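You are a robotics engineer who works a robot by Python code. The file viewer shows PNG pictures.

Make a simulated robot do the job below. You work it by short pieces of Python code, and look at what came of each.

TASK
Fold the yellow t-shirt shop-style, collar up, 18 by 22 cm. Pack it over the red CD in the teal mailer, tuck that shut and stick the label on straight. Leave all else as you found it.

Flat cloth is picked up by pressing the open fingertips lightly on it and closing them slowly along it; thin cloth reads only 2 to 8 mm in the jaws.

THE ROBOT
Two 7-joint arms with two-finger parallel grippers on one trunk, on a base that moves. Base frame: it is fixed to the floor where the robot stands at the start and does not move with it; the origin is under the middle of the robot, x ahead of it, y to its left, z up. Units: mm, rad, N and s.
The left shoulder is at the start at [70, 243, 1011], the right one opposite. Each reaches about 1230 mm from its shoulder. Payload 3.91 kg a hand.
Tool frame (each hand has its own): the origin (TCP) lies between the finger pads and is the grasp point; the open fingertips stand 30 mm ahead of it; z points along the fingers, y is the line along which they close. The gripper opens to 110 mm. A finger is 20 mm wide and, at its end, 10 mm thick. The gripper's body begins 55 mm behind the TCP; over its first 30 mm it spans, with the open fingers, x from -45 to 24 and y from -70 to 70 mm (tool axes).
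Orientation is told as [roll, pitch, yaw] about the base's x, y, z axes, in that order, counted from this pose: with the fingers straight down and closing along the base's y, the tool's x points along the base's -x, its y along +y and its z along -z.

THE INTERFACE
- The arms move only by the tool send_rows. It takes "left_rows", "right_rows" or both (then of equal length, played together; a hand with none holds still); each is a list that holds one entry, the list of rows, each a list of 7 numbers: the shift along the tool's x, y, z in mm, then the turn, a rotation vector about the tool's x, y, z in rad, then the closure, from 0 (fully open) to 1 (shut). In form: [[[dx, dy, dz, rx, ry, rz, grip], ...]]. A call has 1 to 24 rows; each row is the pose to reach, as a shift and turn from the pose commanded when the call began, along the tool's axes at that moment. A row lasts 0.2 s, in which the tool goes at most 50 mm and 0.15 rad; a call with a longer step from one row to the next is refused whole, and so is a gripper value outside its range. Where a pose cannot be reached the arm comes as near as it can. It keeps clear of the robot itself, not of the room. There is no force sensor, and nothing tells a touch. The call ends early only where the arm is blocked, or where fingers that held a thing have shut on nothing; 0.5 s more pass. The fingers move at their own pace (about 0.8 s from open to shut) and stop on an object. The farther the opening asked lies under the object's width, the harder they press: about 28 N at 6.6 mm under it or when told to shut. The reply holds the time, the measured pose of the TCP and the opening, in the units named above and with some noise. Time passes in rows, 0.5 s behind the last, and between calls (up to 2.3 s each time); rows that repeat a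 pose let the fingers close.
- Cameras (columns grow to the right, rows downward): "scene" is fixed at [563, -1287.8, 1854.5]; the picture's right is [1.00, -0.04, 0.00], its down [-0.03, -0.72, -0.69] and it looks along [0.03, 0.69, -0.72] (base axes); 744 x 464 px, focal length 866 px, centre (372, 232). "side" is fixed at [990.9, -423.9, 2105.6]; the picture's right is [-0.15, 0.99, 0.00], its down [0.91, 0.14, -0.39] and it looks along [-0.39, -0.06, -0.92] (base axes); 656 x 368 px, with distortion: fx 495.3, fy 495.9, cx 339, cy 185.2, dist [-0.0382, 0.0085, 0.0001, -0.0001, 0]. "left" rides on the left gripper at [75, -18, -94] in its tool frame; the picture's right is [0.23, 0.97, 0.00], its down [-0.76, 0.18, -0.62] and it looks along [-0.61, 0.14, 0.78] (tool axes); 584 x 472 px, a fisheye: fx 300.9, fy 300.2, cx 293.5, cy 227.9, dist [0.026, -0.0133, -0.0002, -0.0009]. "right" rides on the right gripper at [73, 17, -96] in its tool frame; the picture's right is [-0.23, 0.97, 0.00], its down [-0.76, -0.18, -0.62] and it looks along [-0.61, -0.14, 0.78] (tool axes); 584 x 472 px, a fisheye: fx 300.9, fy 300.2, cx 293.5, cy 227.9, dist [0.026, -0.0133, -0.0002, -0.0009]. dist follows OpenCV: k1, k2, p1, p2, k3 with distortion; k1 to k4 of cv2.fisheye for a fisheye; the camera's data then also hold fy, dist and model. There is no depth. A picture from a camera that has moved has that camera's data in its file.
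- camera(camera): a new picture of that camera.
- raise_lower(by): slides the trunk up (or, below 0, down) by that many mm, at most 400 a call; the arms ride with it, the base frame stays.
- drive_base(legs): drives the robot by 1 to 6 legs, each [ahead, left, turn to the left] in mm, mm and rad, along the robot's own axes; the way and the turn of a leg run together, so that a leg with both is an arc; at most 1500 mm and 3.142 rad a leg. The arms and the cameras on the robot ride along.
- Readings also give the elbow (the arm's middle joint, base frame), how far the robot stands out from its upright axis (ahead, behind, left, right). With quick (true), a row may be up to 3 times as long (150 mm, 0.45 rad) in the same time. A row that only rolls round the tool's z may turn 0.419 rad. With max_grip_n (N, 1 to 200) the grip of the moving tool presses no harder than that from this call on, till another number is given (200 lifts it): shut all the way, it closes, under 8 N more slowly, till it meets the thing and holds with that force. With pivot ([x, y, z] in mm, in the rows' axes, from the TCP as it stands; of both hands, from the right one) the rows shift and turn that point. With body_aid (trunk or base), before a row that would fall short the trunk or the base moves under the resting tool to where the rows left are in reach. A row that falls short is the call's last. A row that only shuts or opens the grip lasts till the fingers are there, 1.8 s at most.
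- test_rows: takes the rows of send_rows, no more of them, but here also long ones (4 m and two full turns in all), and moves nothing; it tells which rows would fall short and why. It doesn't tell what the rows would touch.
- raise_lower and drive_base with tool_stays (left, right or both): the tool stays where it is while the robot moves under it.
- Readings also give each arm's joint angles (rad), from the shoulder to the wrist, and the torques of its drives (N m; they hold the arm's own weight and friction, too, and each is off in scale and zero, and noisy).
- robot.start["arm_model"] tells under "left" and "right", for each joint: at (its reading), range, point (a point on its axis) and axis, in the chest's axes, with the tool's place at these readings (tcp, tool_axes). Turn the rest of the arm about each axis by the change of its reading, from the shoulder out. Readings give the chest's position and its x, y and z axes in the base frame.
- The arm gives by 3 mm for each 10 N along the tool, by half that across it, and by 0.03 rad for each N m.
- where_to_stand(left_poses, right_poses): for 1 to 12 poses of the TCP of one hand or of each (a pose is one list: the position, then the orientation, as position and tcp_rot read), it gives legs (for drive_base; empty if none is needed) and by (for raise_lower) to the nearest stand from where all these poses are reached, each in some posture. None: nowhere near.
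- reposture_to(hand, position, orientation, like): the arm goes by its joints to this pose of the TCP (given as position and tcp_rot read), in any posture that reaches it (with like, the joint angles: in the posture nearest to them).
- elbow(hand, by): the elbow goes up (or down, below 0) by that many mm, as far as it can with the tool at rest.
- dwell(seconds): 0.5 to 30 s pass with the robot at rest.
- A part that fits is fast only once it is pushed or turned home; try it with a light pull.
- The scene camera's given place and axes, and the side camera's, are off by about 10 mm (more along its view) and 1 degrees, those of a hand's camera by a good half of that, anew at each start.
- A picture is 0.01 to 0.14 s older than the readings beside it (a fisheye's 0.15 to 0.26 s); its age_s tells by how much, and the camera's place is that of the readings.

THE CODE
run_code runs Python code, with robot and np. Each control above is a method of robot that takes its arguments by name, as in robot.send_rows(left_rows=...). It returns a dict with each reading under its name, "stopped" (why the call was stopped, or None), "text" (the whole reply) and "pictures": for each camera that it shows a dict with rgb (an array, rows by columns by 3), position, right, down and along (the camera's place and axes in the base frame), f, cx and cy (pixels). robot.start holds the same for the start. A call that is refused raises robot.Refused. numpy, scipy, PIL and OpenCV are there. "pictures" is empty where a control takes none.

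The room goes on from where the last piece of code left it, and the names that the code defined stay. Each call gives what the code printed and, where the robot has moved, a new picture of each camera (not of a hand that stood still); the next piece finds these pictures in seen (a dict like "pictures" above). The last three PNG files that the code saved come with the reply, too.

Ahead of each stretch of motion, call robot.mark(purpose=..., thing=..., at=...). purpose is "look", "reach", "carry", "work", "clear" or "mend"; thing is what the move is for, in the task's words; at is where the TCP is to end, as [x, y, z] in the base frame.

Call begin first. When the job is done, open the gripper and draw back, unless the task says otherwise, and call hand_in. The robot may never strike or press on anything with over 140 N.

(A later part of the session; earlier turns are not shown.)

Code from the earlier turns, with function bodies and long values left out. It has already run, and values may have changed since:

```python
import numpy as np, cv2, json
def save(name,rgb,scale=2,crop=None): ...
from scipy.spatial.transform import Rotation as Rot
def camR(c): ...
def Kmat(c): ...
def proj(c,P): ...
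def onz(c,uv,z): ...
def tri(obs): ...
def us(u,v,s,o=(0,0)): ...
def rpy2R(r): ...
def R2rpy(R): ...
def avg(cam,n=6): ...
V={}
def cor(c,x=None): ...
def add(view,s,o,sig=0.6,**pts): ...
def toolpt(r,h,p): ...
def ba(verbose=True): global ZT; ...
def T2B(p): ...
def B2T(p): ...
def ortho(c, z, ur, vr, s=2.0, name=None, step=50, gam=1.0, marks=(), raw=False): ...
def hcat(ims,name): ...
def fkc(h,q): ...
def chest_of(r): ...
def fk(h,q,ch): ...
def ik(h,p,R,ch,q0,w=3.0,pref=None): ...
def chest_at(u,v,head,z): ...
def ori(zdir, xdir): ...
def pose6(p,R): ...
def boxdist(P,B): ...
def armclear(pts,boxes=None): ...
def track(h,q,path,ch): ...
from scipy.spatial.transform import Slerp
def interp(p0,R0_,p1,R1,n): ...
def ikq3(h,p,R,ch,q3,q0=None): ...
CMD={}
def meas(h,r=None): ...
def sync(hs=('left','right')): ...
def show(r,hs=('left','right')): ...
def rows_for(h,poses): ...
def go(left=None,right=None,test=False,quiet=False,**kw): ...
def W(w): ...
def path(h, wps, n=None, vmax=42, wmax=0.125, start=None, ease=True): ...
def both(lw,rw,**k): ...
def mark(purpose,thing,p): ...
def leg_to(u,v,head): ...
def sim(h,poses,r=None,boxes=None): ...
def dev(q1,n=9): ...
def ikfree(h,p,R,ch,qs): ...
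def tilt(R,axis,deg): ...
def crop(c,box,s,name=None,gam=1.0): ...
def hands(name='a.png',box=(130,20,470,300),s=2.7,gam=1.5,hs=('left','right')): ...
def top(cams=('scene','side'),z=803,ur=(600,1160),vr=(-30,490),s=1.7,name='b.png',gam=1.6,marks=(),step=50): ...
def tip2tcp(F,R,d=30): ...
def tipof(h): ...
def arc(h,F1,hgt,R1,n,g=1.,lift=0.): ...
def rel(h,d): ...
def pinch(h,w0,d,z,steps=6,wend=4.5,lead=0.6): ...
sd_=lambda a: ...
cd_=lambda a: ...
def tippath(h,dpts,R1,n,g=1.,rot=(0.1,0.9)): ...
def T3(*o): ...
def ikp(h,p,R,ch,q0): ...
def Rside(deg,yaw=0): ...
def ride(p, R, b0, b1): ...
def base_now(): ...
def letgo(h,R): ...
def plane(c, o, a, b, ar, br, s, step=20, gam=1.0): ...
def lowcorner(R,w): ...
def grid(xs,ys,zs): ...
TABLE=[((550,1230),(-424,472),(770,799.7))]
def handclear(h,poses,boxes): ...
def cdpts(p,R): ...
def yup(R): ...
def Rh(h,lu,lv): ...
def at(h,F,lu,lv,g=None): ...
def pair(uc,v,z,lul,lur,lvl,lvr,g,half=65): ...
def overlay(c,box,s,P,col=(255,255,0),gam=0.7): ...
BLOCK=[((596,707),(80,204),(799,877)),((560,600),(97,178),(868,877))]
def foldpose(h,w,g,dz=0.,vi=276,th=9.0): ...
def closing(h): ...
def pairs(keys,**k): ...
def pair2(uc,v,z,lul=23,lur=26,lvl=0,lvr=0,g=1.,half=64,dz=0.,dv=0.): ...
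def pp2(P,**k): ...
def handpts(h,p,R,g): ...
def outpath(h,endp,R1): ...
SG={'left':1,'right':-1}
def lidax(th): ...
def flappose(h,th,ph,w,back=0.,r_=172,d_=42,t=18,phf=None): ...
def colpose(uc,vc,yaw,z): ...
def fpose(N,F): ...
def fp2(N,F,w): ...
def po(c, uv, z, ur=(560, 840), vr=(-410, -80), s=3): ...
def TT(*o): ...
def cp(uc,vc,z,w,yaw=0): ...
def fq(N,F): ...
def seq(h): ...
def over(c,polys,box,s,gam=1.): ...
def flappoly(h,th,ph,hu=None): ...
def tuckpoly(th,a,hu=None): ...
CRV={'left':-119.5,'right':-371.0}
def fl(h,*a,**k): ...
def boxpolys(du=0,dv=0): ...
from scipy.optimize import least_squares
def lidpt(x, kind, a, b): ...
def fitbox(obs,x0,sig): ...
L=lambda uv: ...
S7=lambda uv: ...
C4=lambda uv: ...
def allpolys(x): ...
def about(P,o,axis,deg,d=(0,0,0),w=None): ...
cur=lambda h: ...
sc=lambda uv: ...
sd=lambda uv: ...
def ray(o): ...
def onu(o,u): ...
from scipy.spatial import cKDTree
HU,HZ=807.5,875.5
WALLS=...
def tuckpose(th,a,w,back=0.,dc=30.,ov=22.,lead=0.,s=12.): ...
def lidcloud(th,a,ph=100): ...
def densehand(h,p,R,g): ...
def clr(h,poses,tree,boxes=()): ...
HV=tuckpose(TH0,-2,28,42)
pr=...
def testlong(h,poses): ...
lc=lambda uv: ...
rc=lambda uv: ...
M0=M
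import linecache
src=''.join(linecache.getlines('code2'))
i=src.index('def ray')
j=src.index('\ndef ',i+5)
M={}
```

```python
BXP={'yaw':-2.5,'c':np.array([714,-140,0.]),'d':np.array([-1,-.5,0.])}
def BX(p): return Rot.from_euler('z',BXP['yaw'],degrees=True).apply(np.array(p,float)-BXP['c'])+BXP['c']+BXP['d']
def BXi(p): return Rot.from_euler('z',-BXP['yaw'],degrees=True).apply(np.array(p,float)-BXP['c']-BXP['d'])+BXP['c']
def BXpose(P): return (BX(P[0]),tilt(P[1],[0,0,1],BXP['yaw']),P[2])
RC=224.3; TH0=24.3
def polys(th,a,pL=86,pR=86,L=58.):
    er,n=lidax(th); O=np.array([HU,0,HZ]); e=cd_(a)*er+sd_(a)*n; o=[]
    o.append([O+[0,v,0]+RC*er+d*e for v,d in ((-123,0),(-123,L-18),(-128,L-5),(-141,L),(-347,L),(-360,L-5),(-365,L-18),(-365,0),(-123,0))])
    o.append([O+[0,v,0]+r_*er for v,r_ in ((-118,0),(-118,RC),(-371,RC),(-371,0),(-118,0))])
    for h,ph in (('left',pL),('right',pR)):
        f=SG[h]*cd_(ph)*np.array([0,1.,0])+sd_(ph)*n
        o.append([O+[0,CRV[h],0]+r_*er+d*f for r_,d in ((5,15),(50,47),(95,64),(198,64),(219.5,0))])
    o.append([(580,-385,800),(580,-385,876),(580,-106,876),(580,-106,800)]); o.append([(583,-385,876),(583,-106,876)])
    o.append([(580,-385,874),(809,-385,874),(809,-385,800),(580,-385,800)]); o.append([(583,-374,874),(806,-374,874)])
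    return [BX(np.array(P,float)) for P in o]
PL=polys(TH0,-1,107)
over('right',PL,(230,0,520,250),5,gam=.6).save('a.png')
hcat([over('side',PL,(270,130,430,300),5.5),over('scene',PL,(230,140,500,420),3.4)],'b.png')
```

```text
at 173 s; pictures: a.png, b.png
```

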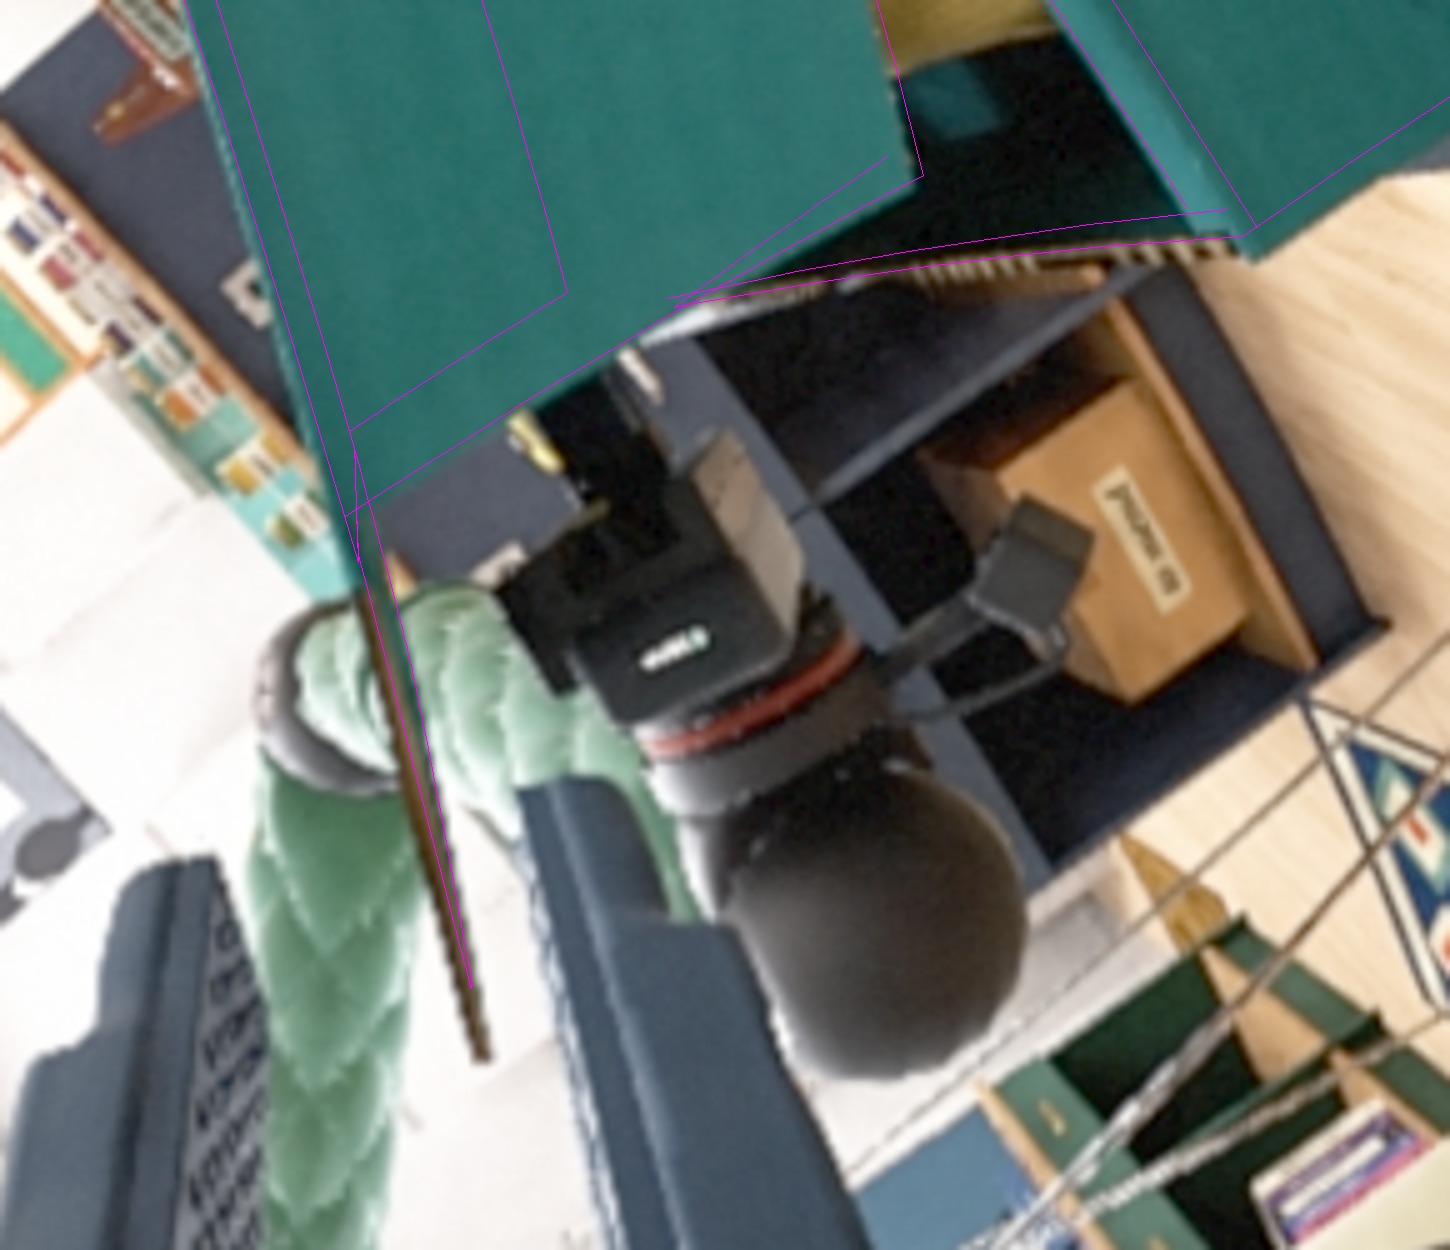

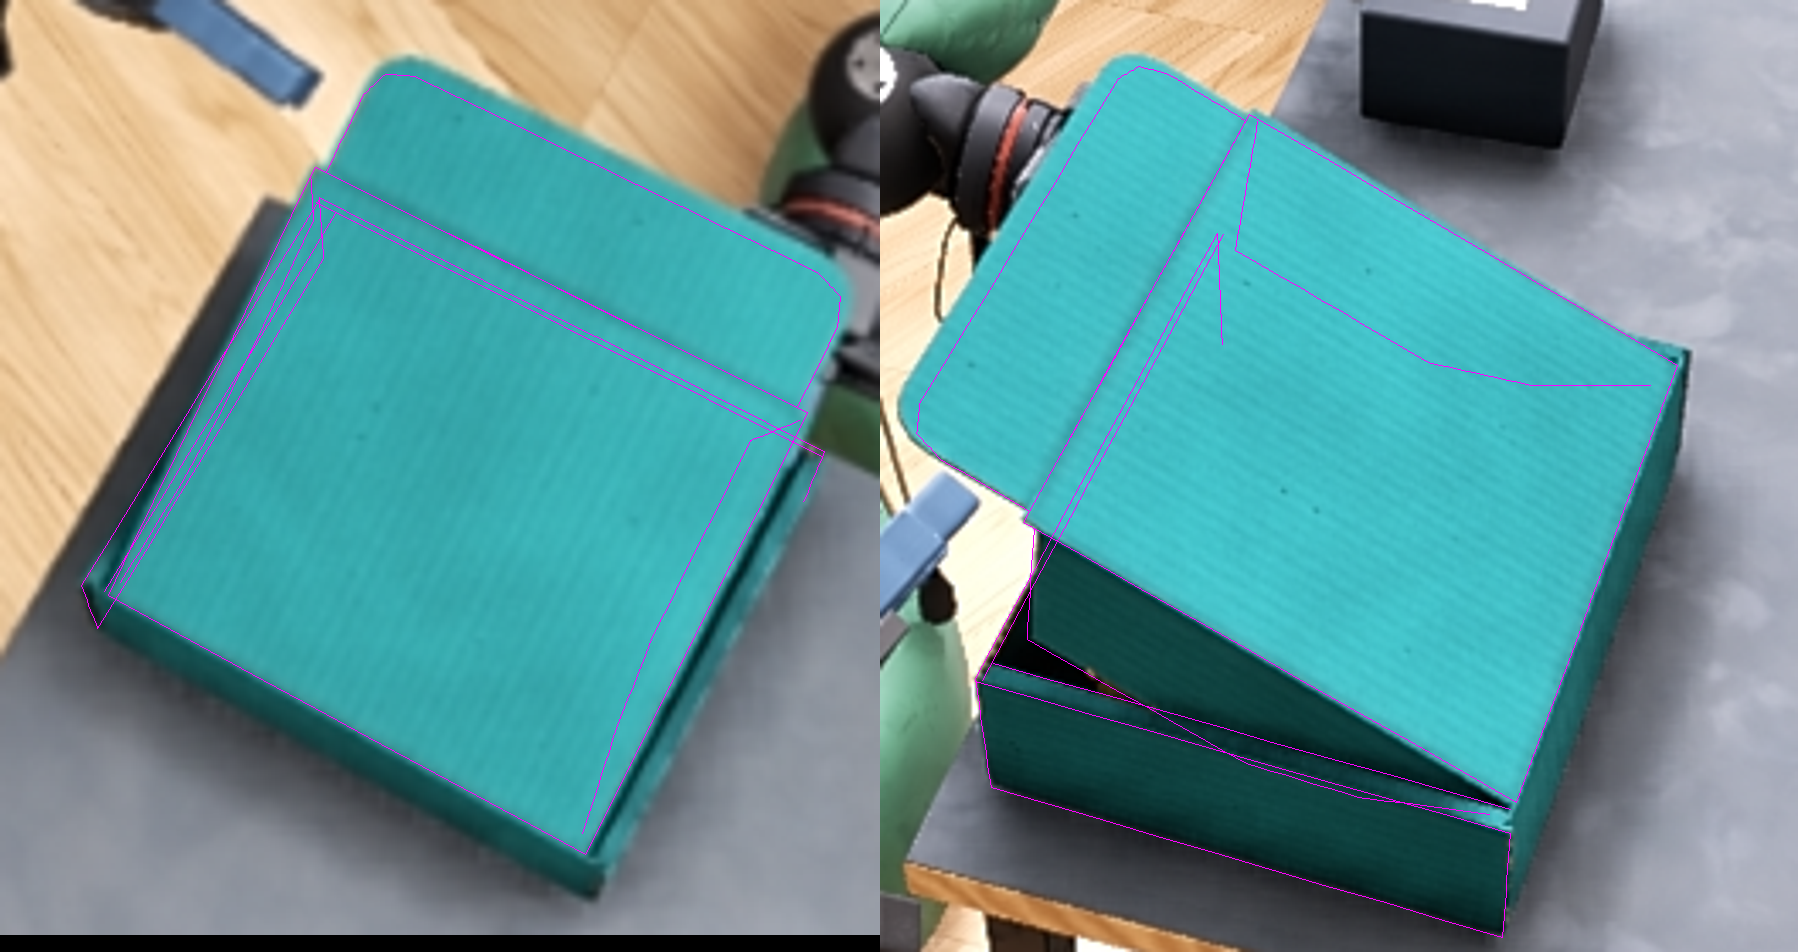

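```python
def tp(th,a,w,back=0.,lead=0.,dc=40.,ov=15.): return BXpose(tuckpose(th,a,w,back,dc,ov,lead))
def lidtree(th,a,ph=88):
    t=lidcloud(th,a,ph); er,n=lidax(th); e=cd_(a)*er+sd_(a)*n
    ex=[np.array([HU,v,HZ])+RC*er+d*e for v in np.arange(-360,-126,4) for d in (60,64.5)]
    return cKDTree(BX(np.vstack([t.data,ex])))
pr=[tp(TH0,-1,26,32),tp(TH0,-1,24,15),tp(TH0,-1,20,4),tp(TH0,-1,12,0),tp(TH0,-1,6,0)]
print(clr('right',pr,lidtree(TH0,-1)), [P[0].round() for P in pr])
mark('reach','teal mailer',pr[-1][0])
r=go(right=pr)
for c in ['scene','right']: V[c],_=avg(c,4)
over('right',polys(TH0,-1,107,L=64.5),(200,0,520,300),4,gam=.6).save('a.png')
def lidpress(th,r_,vc,w,gap=0.,pitch=80.):
    er,n=lidax(th); z=np.array([cd_(pitch),0,-sd_(pitch)]); x=np.array([-sd_(pitch),0,-cd_(pitch)])
    E=np.array([HU,vc,HZ])+r_*er-(1.5+gap)*n      # contact point on the lid's top
    side=1 if x@n>0 else -1
    F=E-9.*side*x
    return BXpose((F-30*z,ori(z,x),W(w)))
p,R,g=cur('left'); zt=B2T(R[:,2]); LP=lidpress(TH0,85,-275,64,2.5)
sl=Slerp([0,1],Rot.from_matrix([R,LP[1]])); Rm=lambda s:sl(s).as_matrix()
pl=[(p,R,W(20))]+path('left',[(p-42*zt+[0,6,0],R,W(20)),((553,-68,940),Rm(.18),W(24)),((590,-62,1015),Rm(.48),W(35)),((690,-180,1015),Rm(.85),W(55)),(LP[0]+[-2,6,28],LP[1],W(64)),LP],start=(p,R,W(20)))
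print(len(pl),clr('left',pl,lidtree(TH0,-1),WALLS+TABLE+BLOCK))
sim('left',pl,boxes=BLOCK+WALLS+TABLE); print(go(left=pl,test=True))
```

```text
[(19, 999), (10, 999), (8, 999), (4, 999), (1, 999)] [array([ 543., -404.,  990.]), array([ 547., -387.,  989.]), array([ 549., -377.,  988.]), array([ 550., -373.,  988.]), array([ 550., -373.,  988.])]
right p [ 548.7 -373.4  987.3] d [-1.2 -0.5 -0.3] da 0.3 w 6.2 q [1.37, 1.37, -2.31, 1.88, -2.8, -0.92, 2.48] elb [ 241. -740. 1397.] clr 281 tq [14.62, 7.55, 15.53, 2.22, 0.01, -1.25, -0.01]
t 175.0
16 [(0, 19), (0, 21), (14, 27), (27, 43), (26, 59), (23, 83), (27, 108), (31, 117), (28, 114), (34, 110), (39, 108), (48, 111), (49, 118), (39, 108), (19, 83), (2, 68)]
sim left clr 108 err 0 [0.96, -0.05, -1.43, 1.36, 0.78, -1.54, 1.31] [ 558.  206. 1146.]
every row is in reach
at 175 s; pictures: scene, right, side, a.png
```

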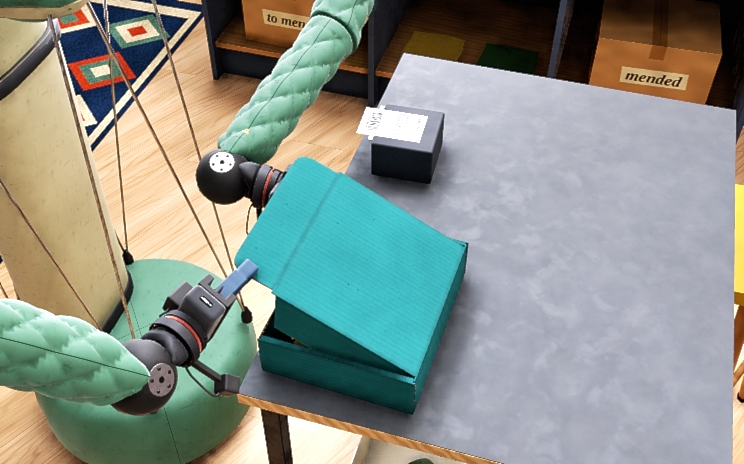

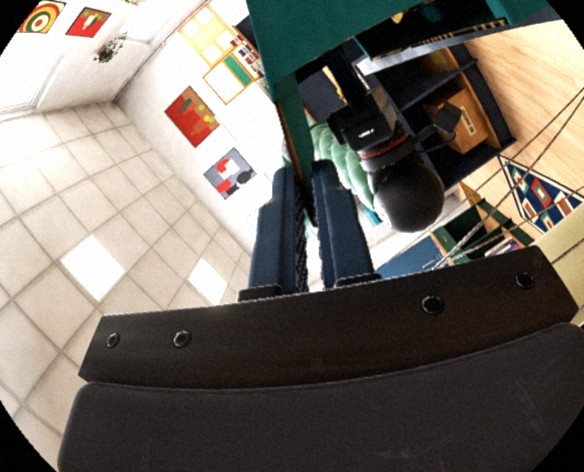

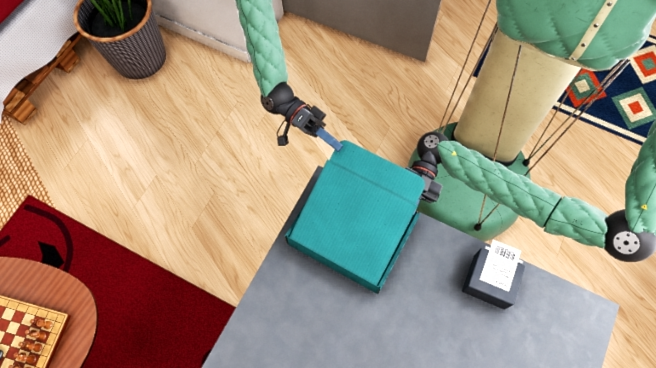

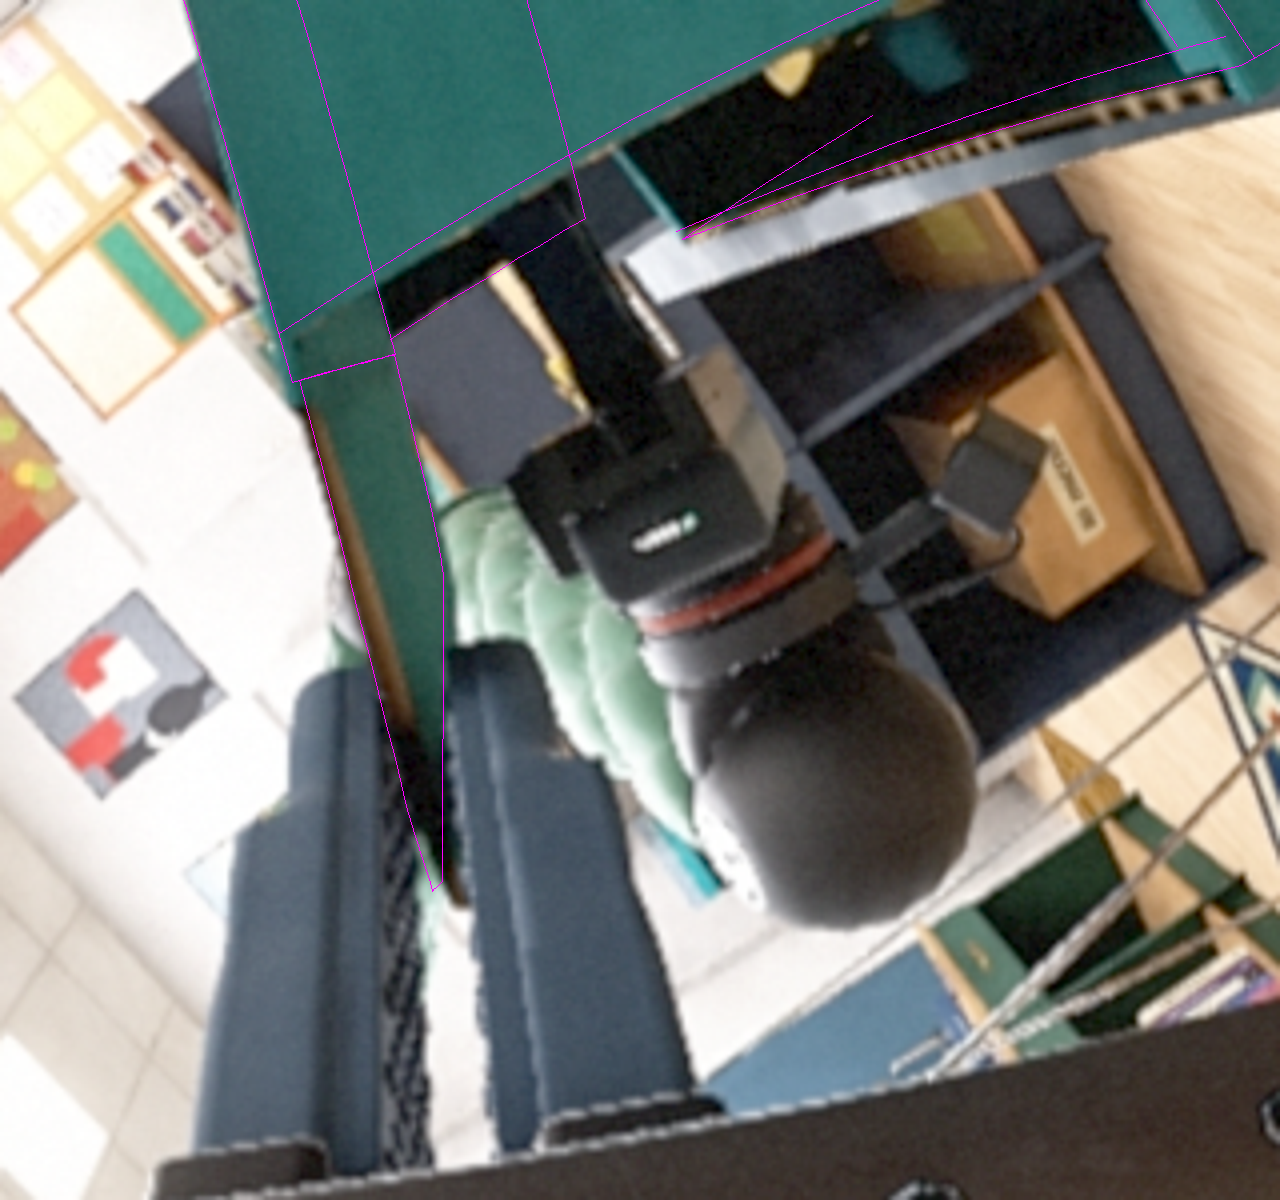

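```python
P1=(p+[0,5,0],R,W(32))
pl=[P1,P1]+path('left',[(p-42*zt+[0,10,0],R,W(32)),((553,-66,940),Rm(.18),W(34)),((590,-62,1015),Rm(.48),W(42)),((690,-180,1015),Rm(.85),W(58)),(LP[0]+[-2,6,28],LP[1],W(64)),(LP[0]+[0,0,3],LP[1],LP[2])],start=P1)
print(len(pl),clr('left',pl,lidtree(TH0,-1),WALLS+TABLE+BLOCK))
mark('reach','teal mailer',LP[0])
r=go(left=pl)
for c in ['scene','left','right','side']: V[c],_=avg(c,5)
PL=polys(TH0,-1,L=64.5)
hcat([over('right',PL,(200,0,520,300),3,gam=.6),over('left',PL,(100,0,500,300),2.3)],'a.png')
hcat([over('side',PL,(270,130,430,300),5.5),over('scene',PL,(230,140,500,420),3.4)],'b.png')
```

```text
17 [(0, 18), (0, 18), (3, 21), (15, 27), (25, 44), (26, 59), (20, 83), (24, 108), (29, 117), (27, 114), (34, 111), (39, 107), (47, 110), (49, 117), (40, 110), (21, 85), (4, 70)]
left p [ 729.5 -276.2  949.1] d [1.1 0.1 0.9] da 0.2 w 64.4 q [0.87, -0.05, -1.31, 1.4, 0.66, -1.62, 1.25] elb [ 530.  206. 1112.] clr 68 tq [36.15, -8.25, 16.43, 7.72, -0.13, 0.05, 0.07]
t 178.9
at 179 s; pictures: scene, left, side, a.png, b.png
```

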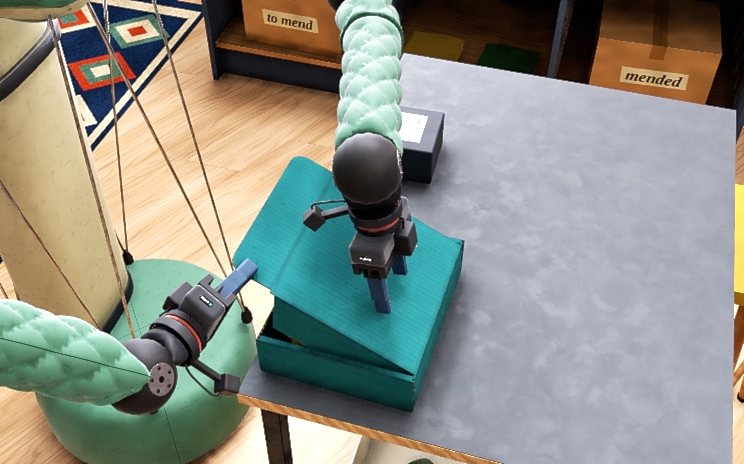

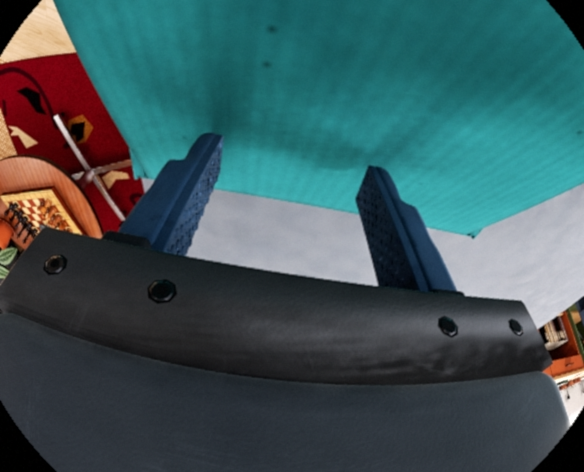

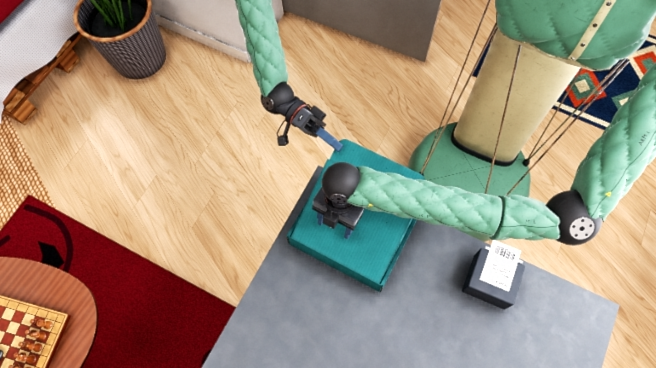

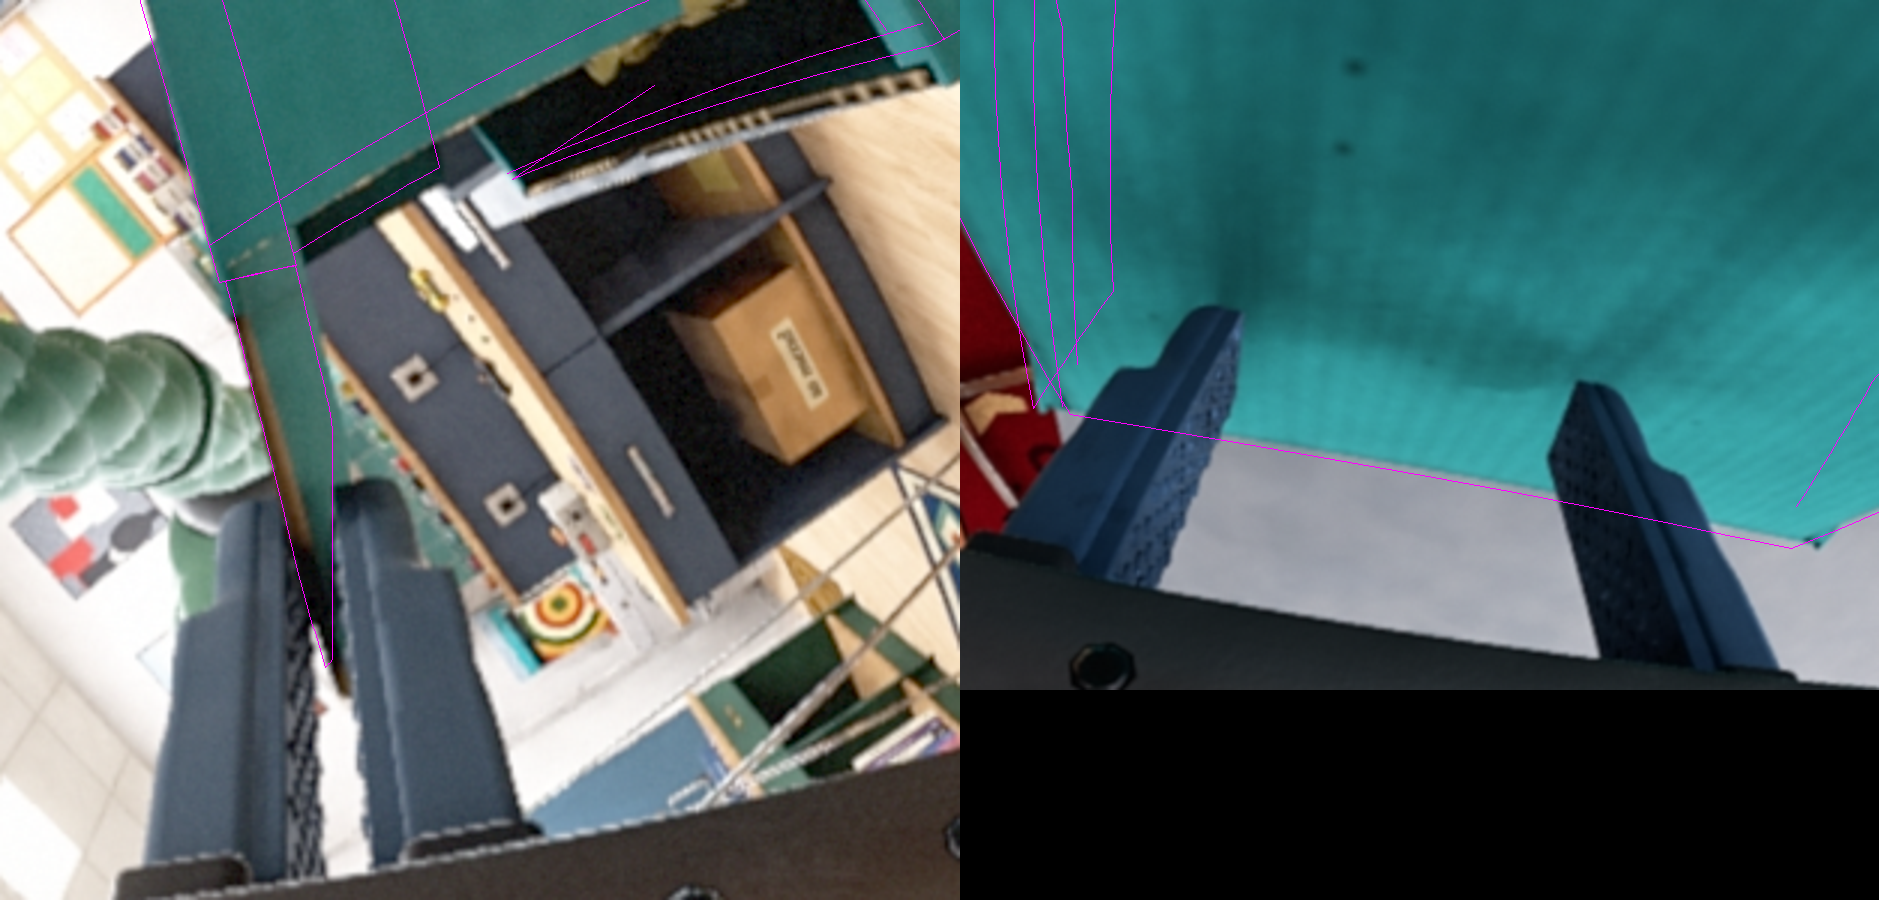

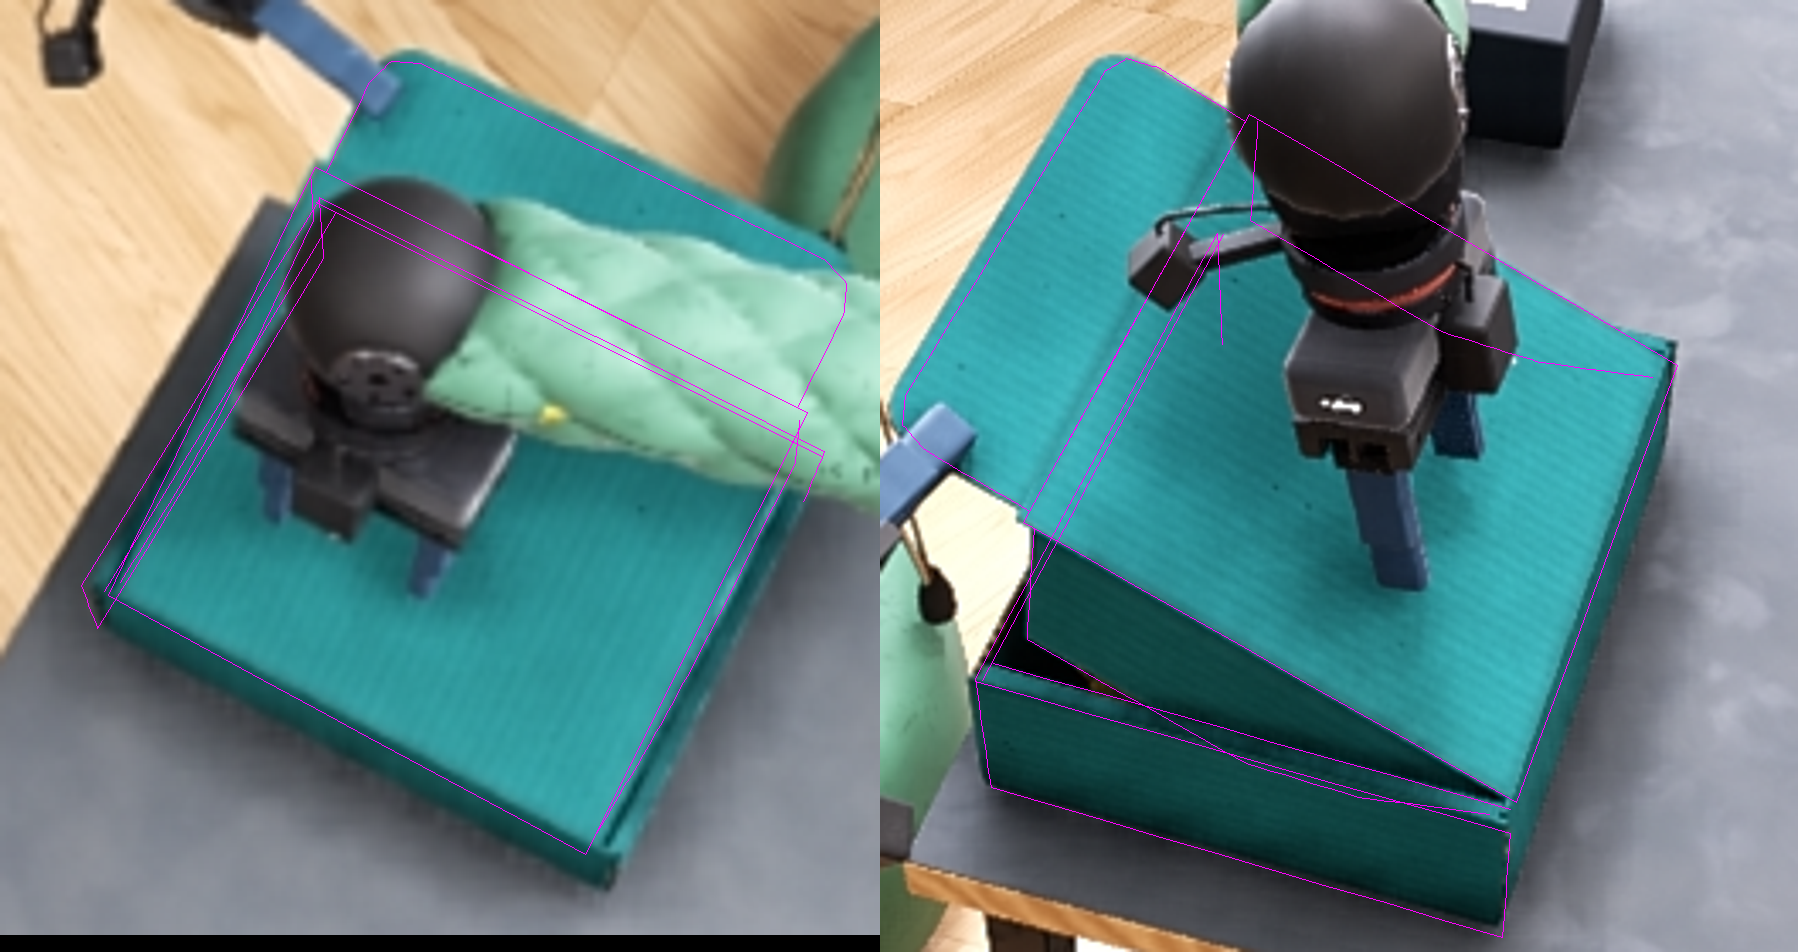

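```python
def mpt(kind,a,b,th,tk,rc):
    er,n=lidax(th); O=np.array([HU,0,HZ])
    if kind=='box': return np.array(a,float)
    if kind=='lid': return O+[0,a,0]+(rc+b)*er
    if kind=='tuck': return O+[0,a,0]+rc*er+b*(cd_(tk)*er+sd_(tk)*n)
    return O+[0,CRV[kind],0]+a*er+b*(SG[kind]*cd_(86)*np.array([0,1.,0])+sd_(86)*n)
def fit2(obs,th,tk=0.,rc=None,sig=(3,10,10,10,30,2)):
    x0=np.array([BXP['yaw'],BXP['d'][0],BXP['d'][1],th,tk,rc or RC]); old=dict(BXP)
    def res(x):
        BXP['yaw']=x[0]; BXP['d']=np.array([x[1],x[2],0]); o=[]
        for (c,uv),k,a,b in obs: o+=list((proj(cor(V[c]),T2B(BX(mpt(k,a,b,*x[3:])))[None])[0]-np.array(uv))*(0.5 if c in('left','right') else 1))
        return np.r_[o,(x-x0)/np.array(sig)]
    s=least_squares(res,x0); res(s.x); print('yaw,du,dv,th,tk,rc',s.x.round(1),s.fun[:-6].round(1)); return s.x
sc=lambda uv:('scene',us(uv[0]-880,uv[1],3.4,(230,140))); sd=lambda uv:('side',us(*uv,5.5,(270,130))); rc=lambda uv:('right',us(*uv,3,(200,0)))
obs=[(sc((969,680)),'box',(580,-385,876),0),(sc((985,783)),'box',(580,-385,800),0),(sc((1499,928)),'box',(809,-385,800),0),(sc((1676,342)),'box',(809,-106,874),0),
(sc((1016,518)),'lid',-371,0),(sc((1024,636)),'right',198,64),(sd((104,622)),'box',(809,-385,800),0),(sd((90,578)),'box',(809,-385,875),0),(sd((608,890)),'box',(809,-106,800),0),(sd((318,160)),'lid',-371,0),
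(rc((527,195)),'box',(580,-106,876),0),(rc((238,315)),'lid',-371,0),(rc((445,183)),'left',198,64)]
x=fit2(obs,24.3); TH0=x[3]; RC=x[5]
PL=polys(TH0,-1,L=64.5)
hcat([over('right',PL,(200,0,520,300),3,gam=.6),over('left',PL,(100,0,500,300),2.3)],'a.png')
hcat([over('side',PL,(270,130,430,300),5.5),over('scene',PL,(230,140,500,420),3.4)],'b.png')
er,n=lidax(TH0); F=BXi(meas('right')[0]+30*B2T(meas('right')[1][:,2]))-[HU,0,HZ]; print('fork tip: d %.1f n %.1f v %.1f'%(F@er-RC,F@n,F[1]))
```

```text
yaw,du,dv,th,tk,rc [ -1.7  -7.    1.6  24.4   0.  225.6] [-0.1 -1.1 -0.1  0.7 -0.3  0.2 -0.5 -0.1 -0.8 -0.3 -1.1  0.1  0.3  0.8 -0.1  0.8  0.   0.2  0.3 -0.2 -1.  -0.5 -0.5 -0.7  0.5 -0.5]
fork tip: d 37.0 n -1.2 v -349.8
at 179 s; pictures: a.png, b.png
```

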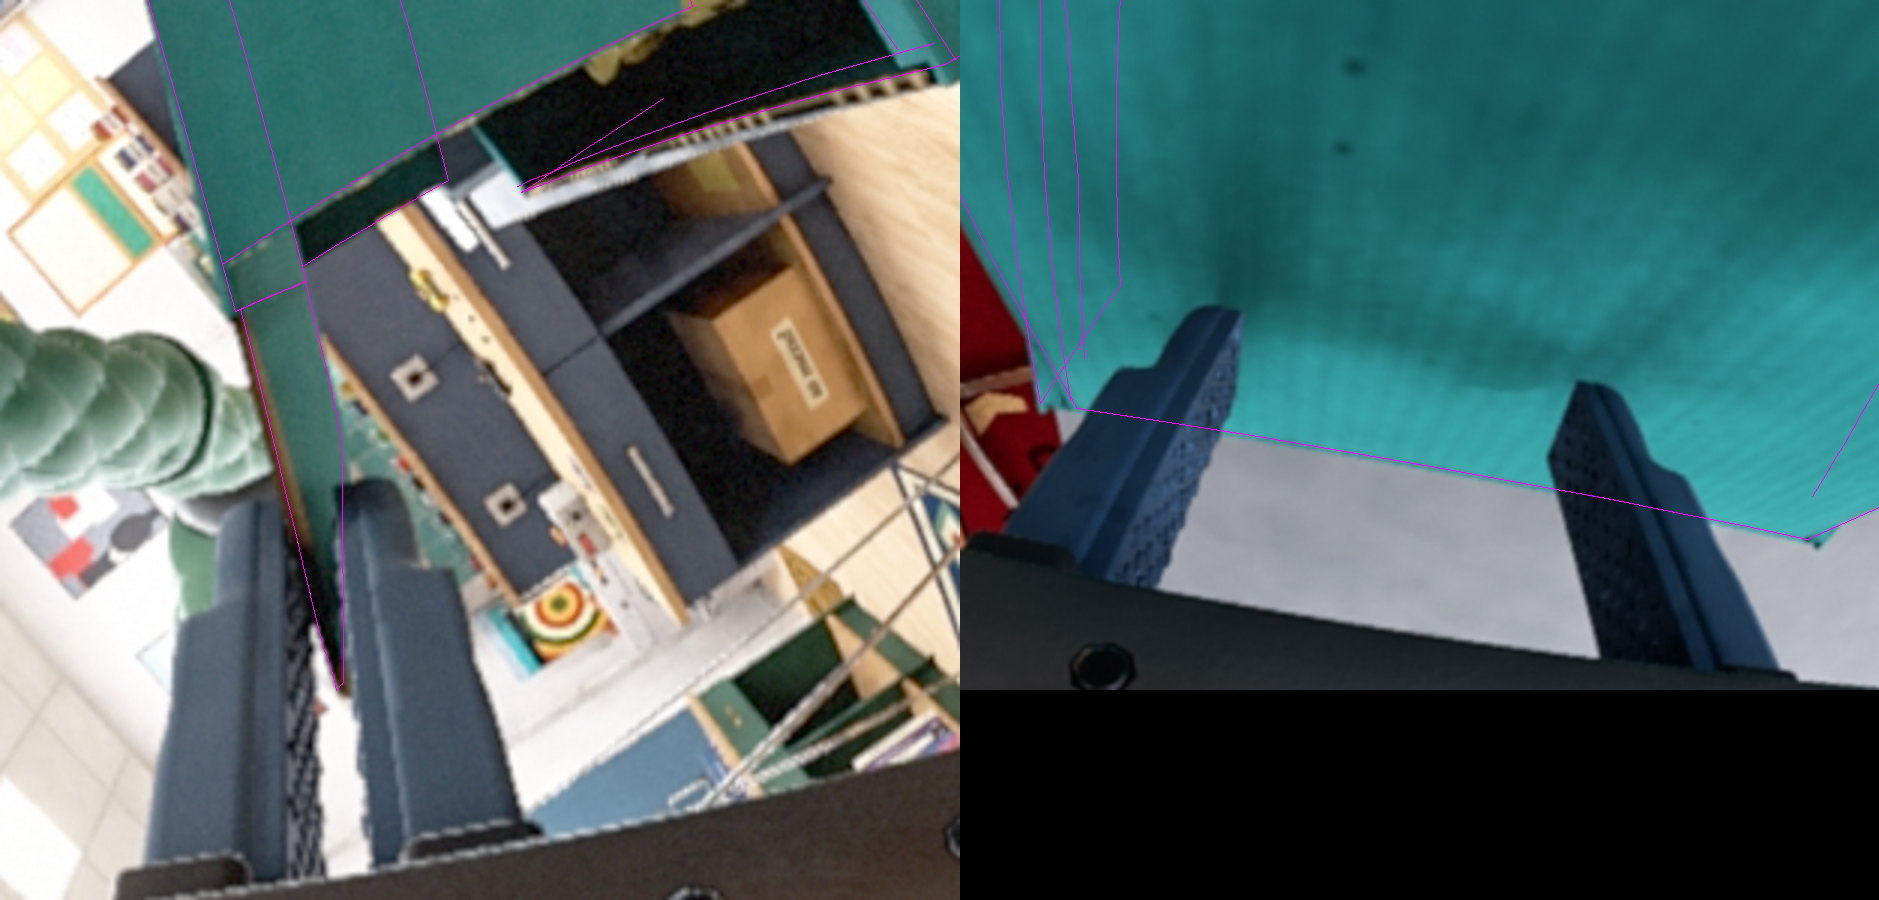

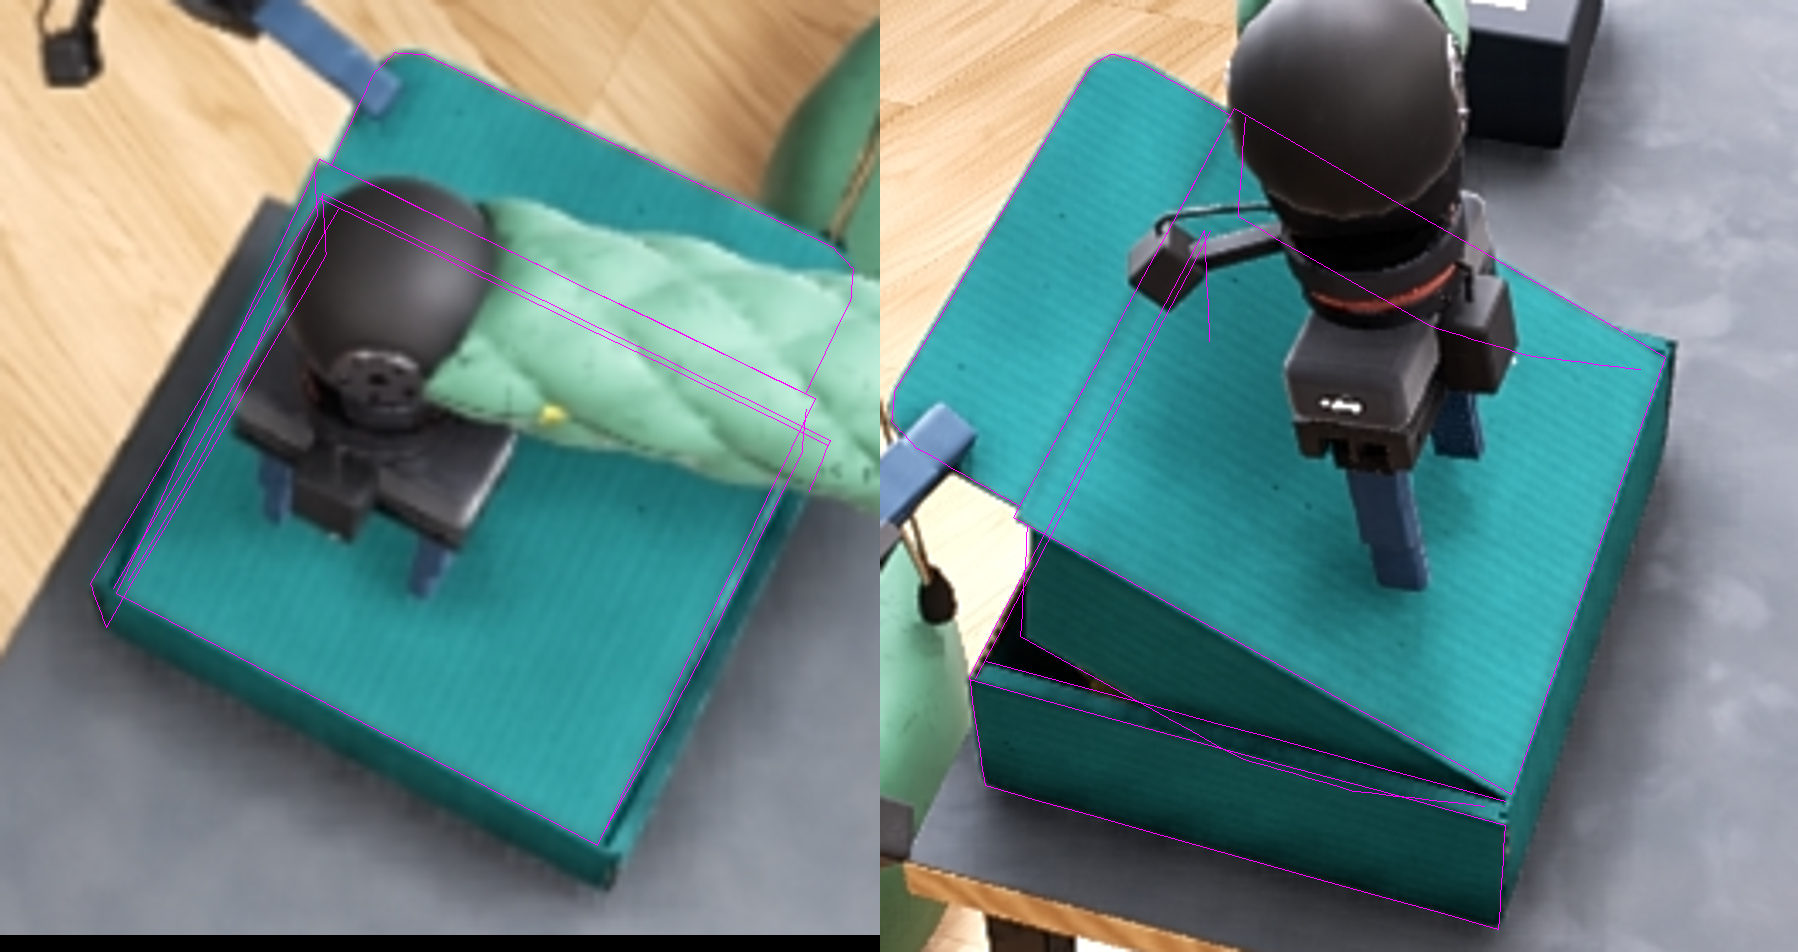

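```python
As=[-1,2,9,17,25,33,41,49,57,65,73,81,86,88]; Ld=[4,7]+[7]*12
pr=[tp(TH0,a,6,lead=l,dc=37.5+2.5*min(1,max(0,a)/60),ov=15) for a,l in zip(As,Ld)]
print(pr[0][0]-CMD['right'][0], clr('right',pr[-3:],lidtree(TH0,88),WALLS+TABLE))
LP=lidpress(TH0,85,-275,64,2.0); print(LP[0]-CMD['left'][0])
pl=path('left',[LP],n=4)
t=go(left=pl,right=pr,test=True); print(t)
if 'every row' in t:
    mark('work','teal mailer',pr[-1][0])
    r=go(left=pl,right=pr)
    for c in ['scene','left','right','side']: V[c],_=avg(c,5)
    PL=polys(TH0,88,L=64.5)
    hcat([over('right',PL,(150,0,470,300),3,gam=.7),over('left',PL,(100,0,500,300),2.3)],'a.png')
    hcat([over('side',PL,(270,130,430,300),5.5),over('scene',PL,(230,140,500,420),3.4)],'b.png')
```

```text
[-1.8 -0.1 -0.5] [(0, 34), (0, 32), (0, 32)]
[-4.4  2.3 -3.3]
every row is in reach
left p [ 724.6 -274.7  945.2] d [ 0.5 -0.7  0.3] da 0.2 w 64.4 q [0.87, -0.05, -1.31, 1.4, 0.65, -1.63, 1.26] elb [ 528.  208. 1107.] clr 72 tq [34.23, -8.69, 16.25, 7.69, 0.04, -0.07, 0.13]
right p [ 566.9 -373.9  926.4] d [-1.1 -0.2 -0.6] da 0.4 w 9.0 q [1.0, 1.19, -2.02, 1.61, -2.78, -1.31, 0.78] elb [ 300. -706. 1311.] clr 247 tq [19.41, 17.24, 16.01, 2.2, -0.02, -2.06, -0.08]
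t 182.7
at 183 s; pictures: scene, right, left, side, a.png, b.png
```

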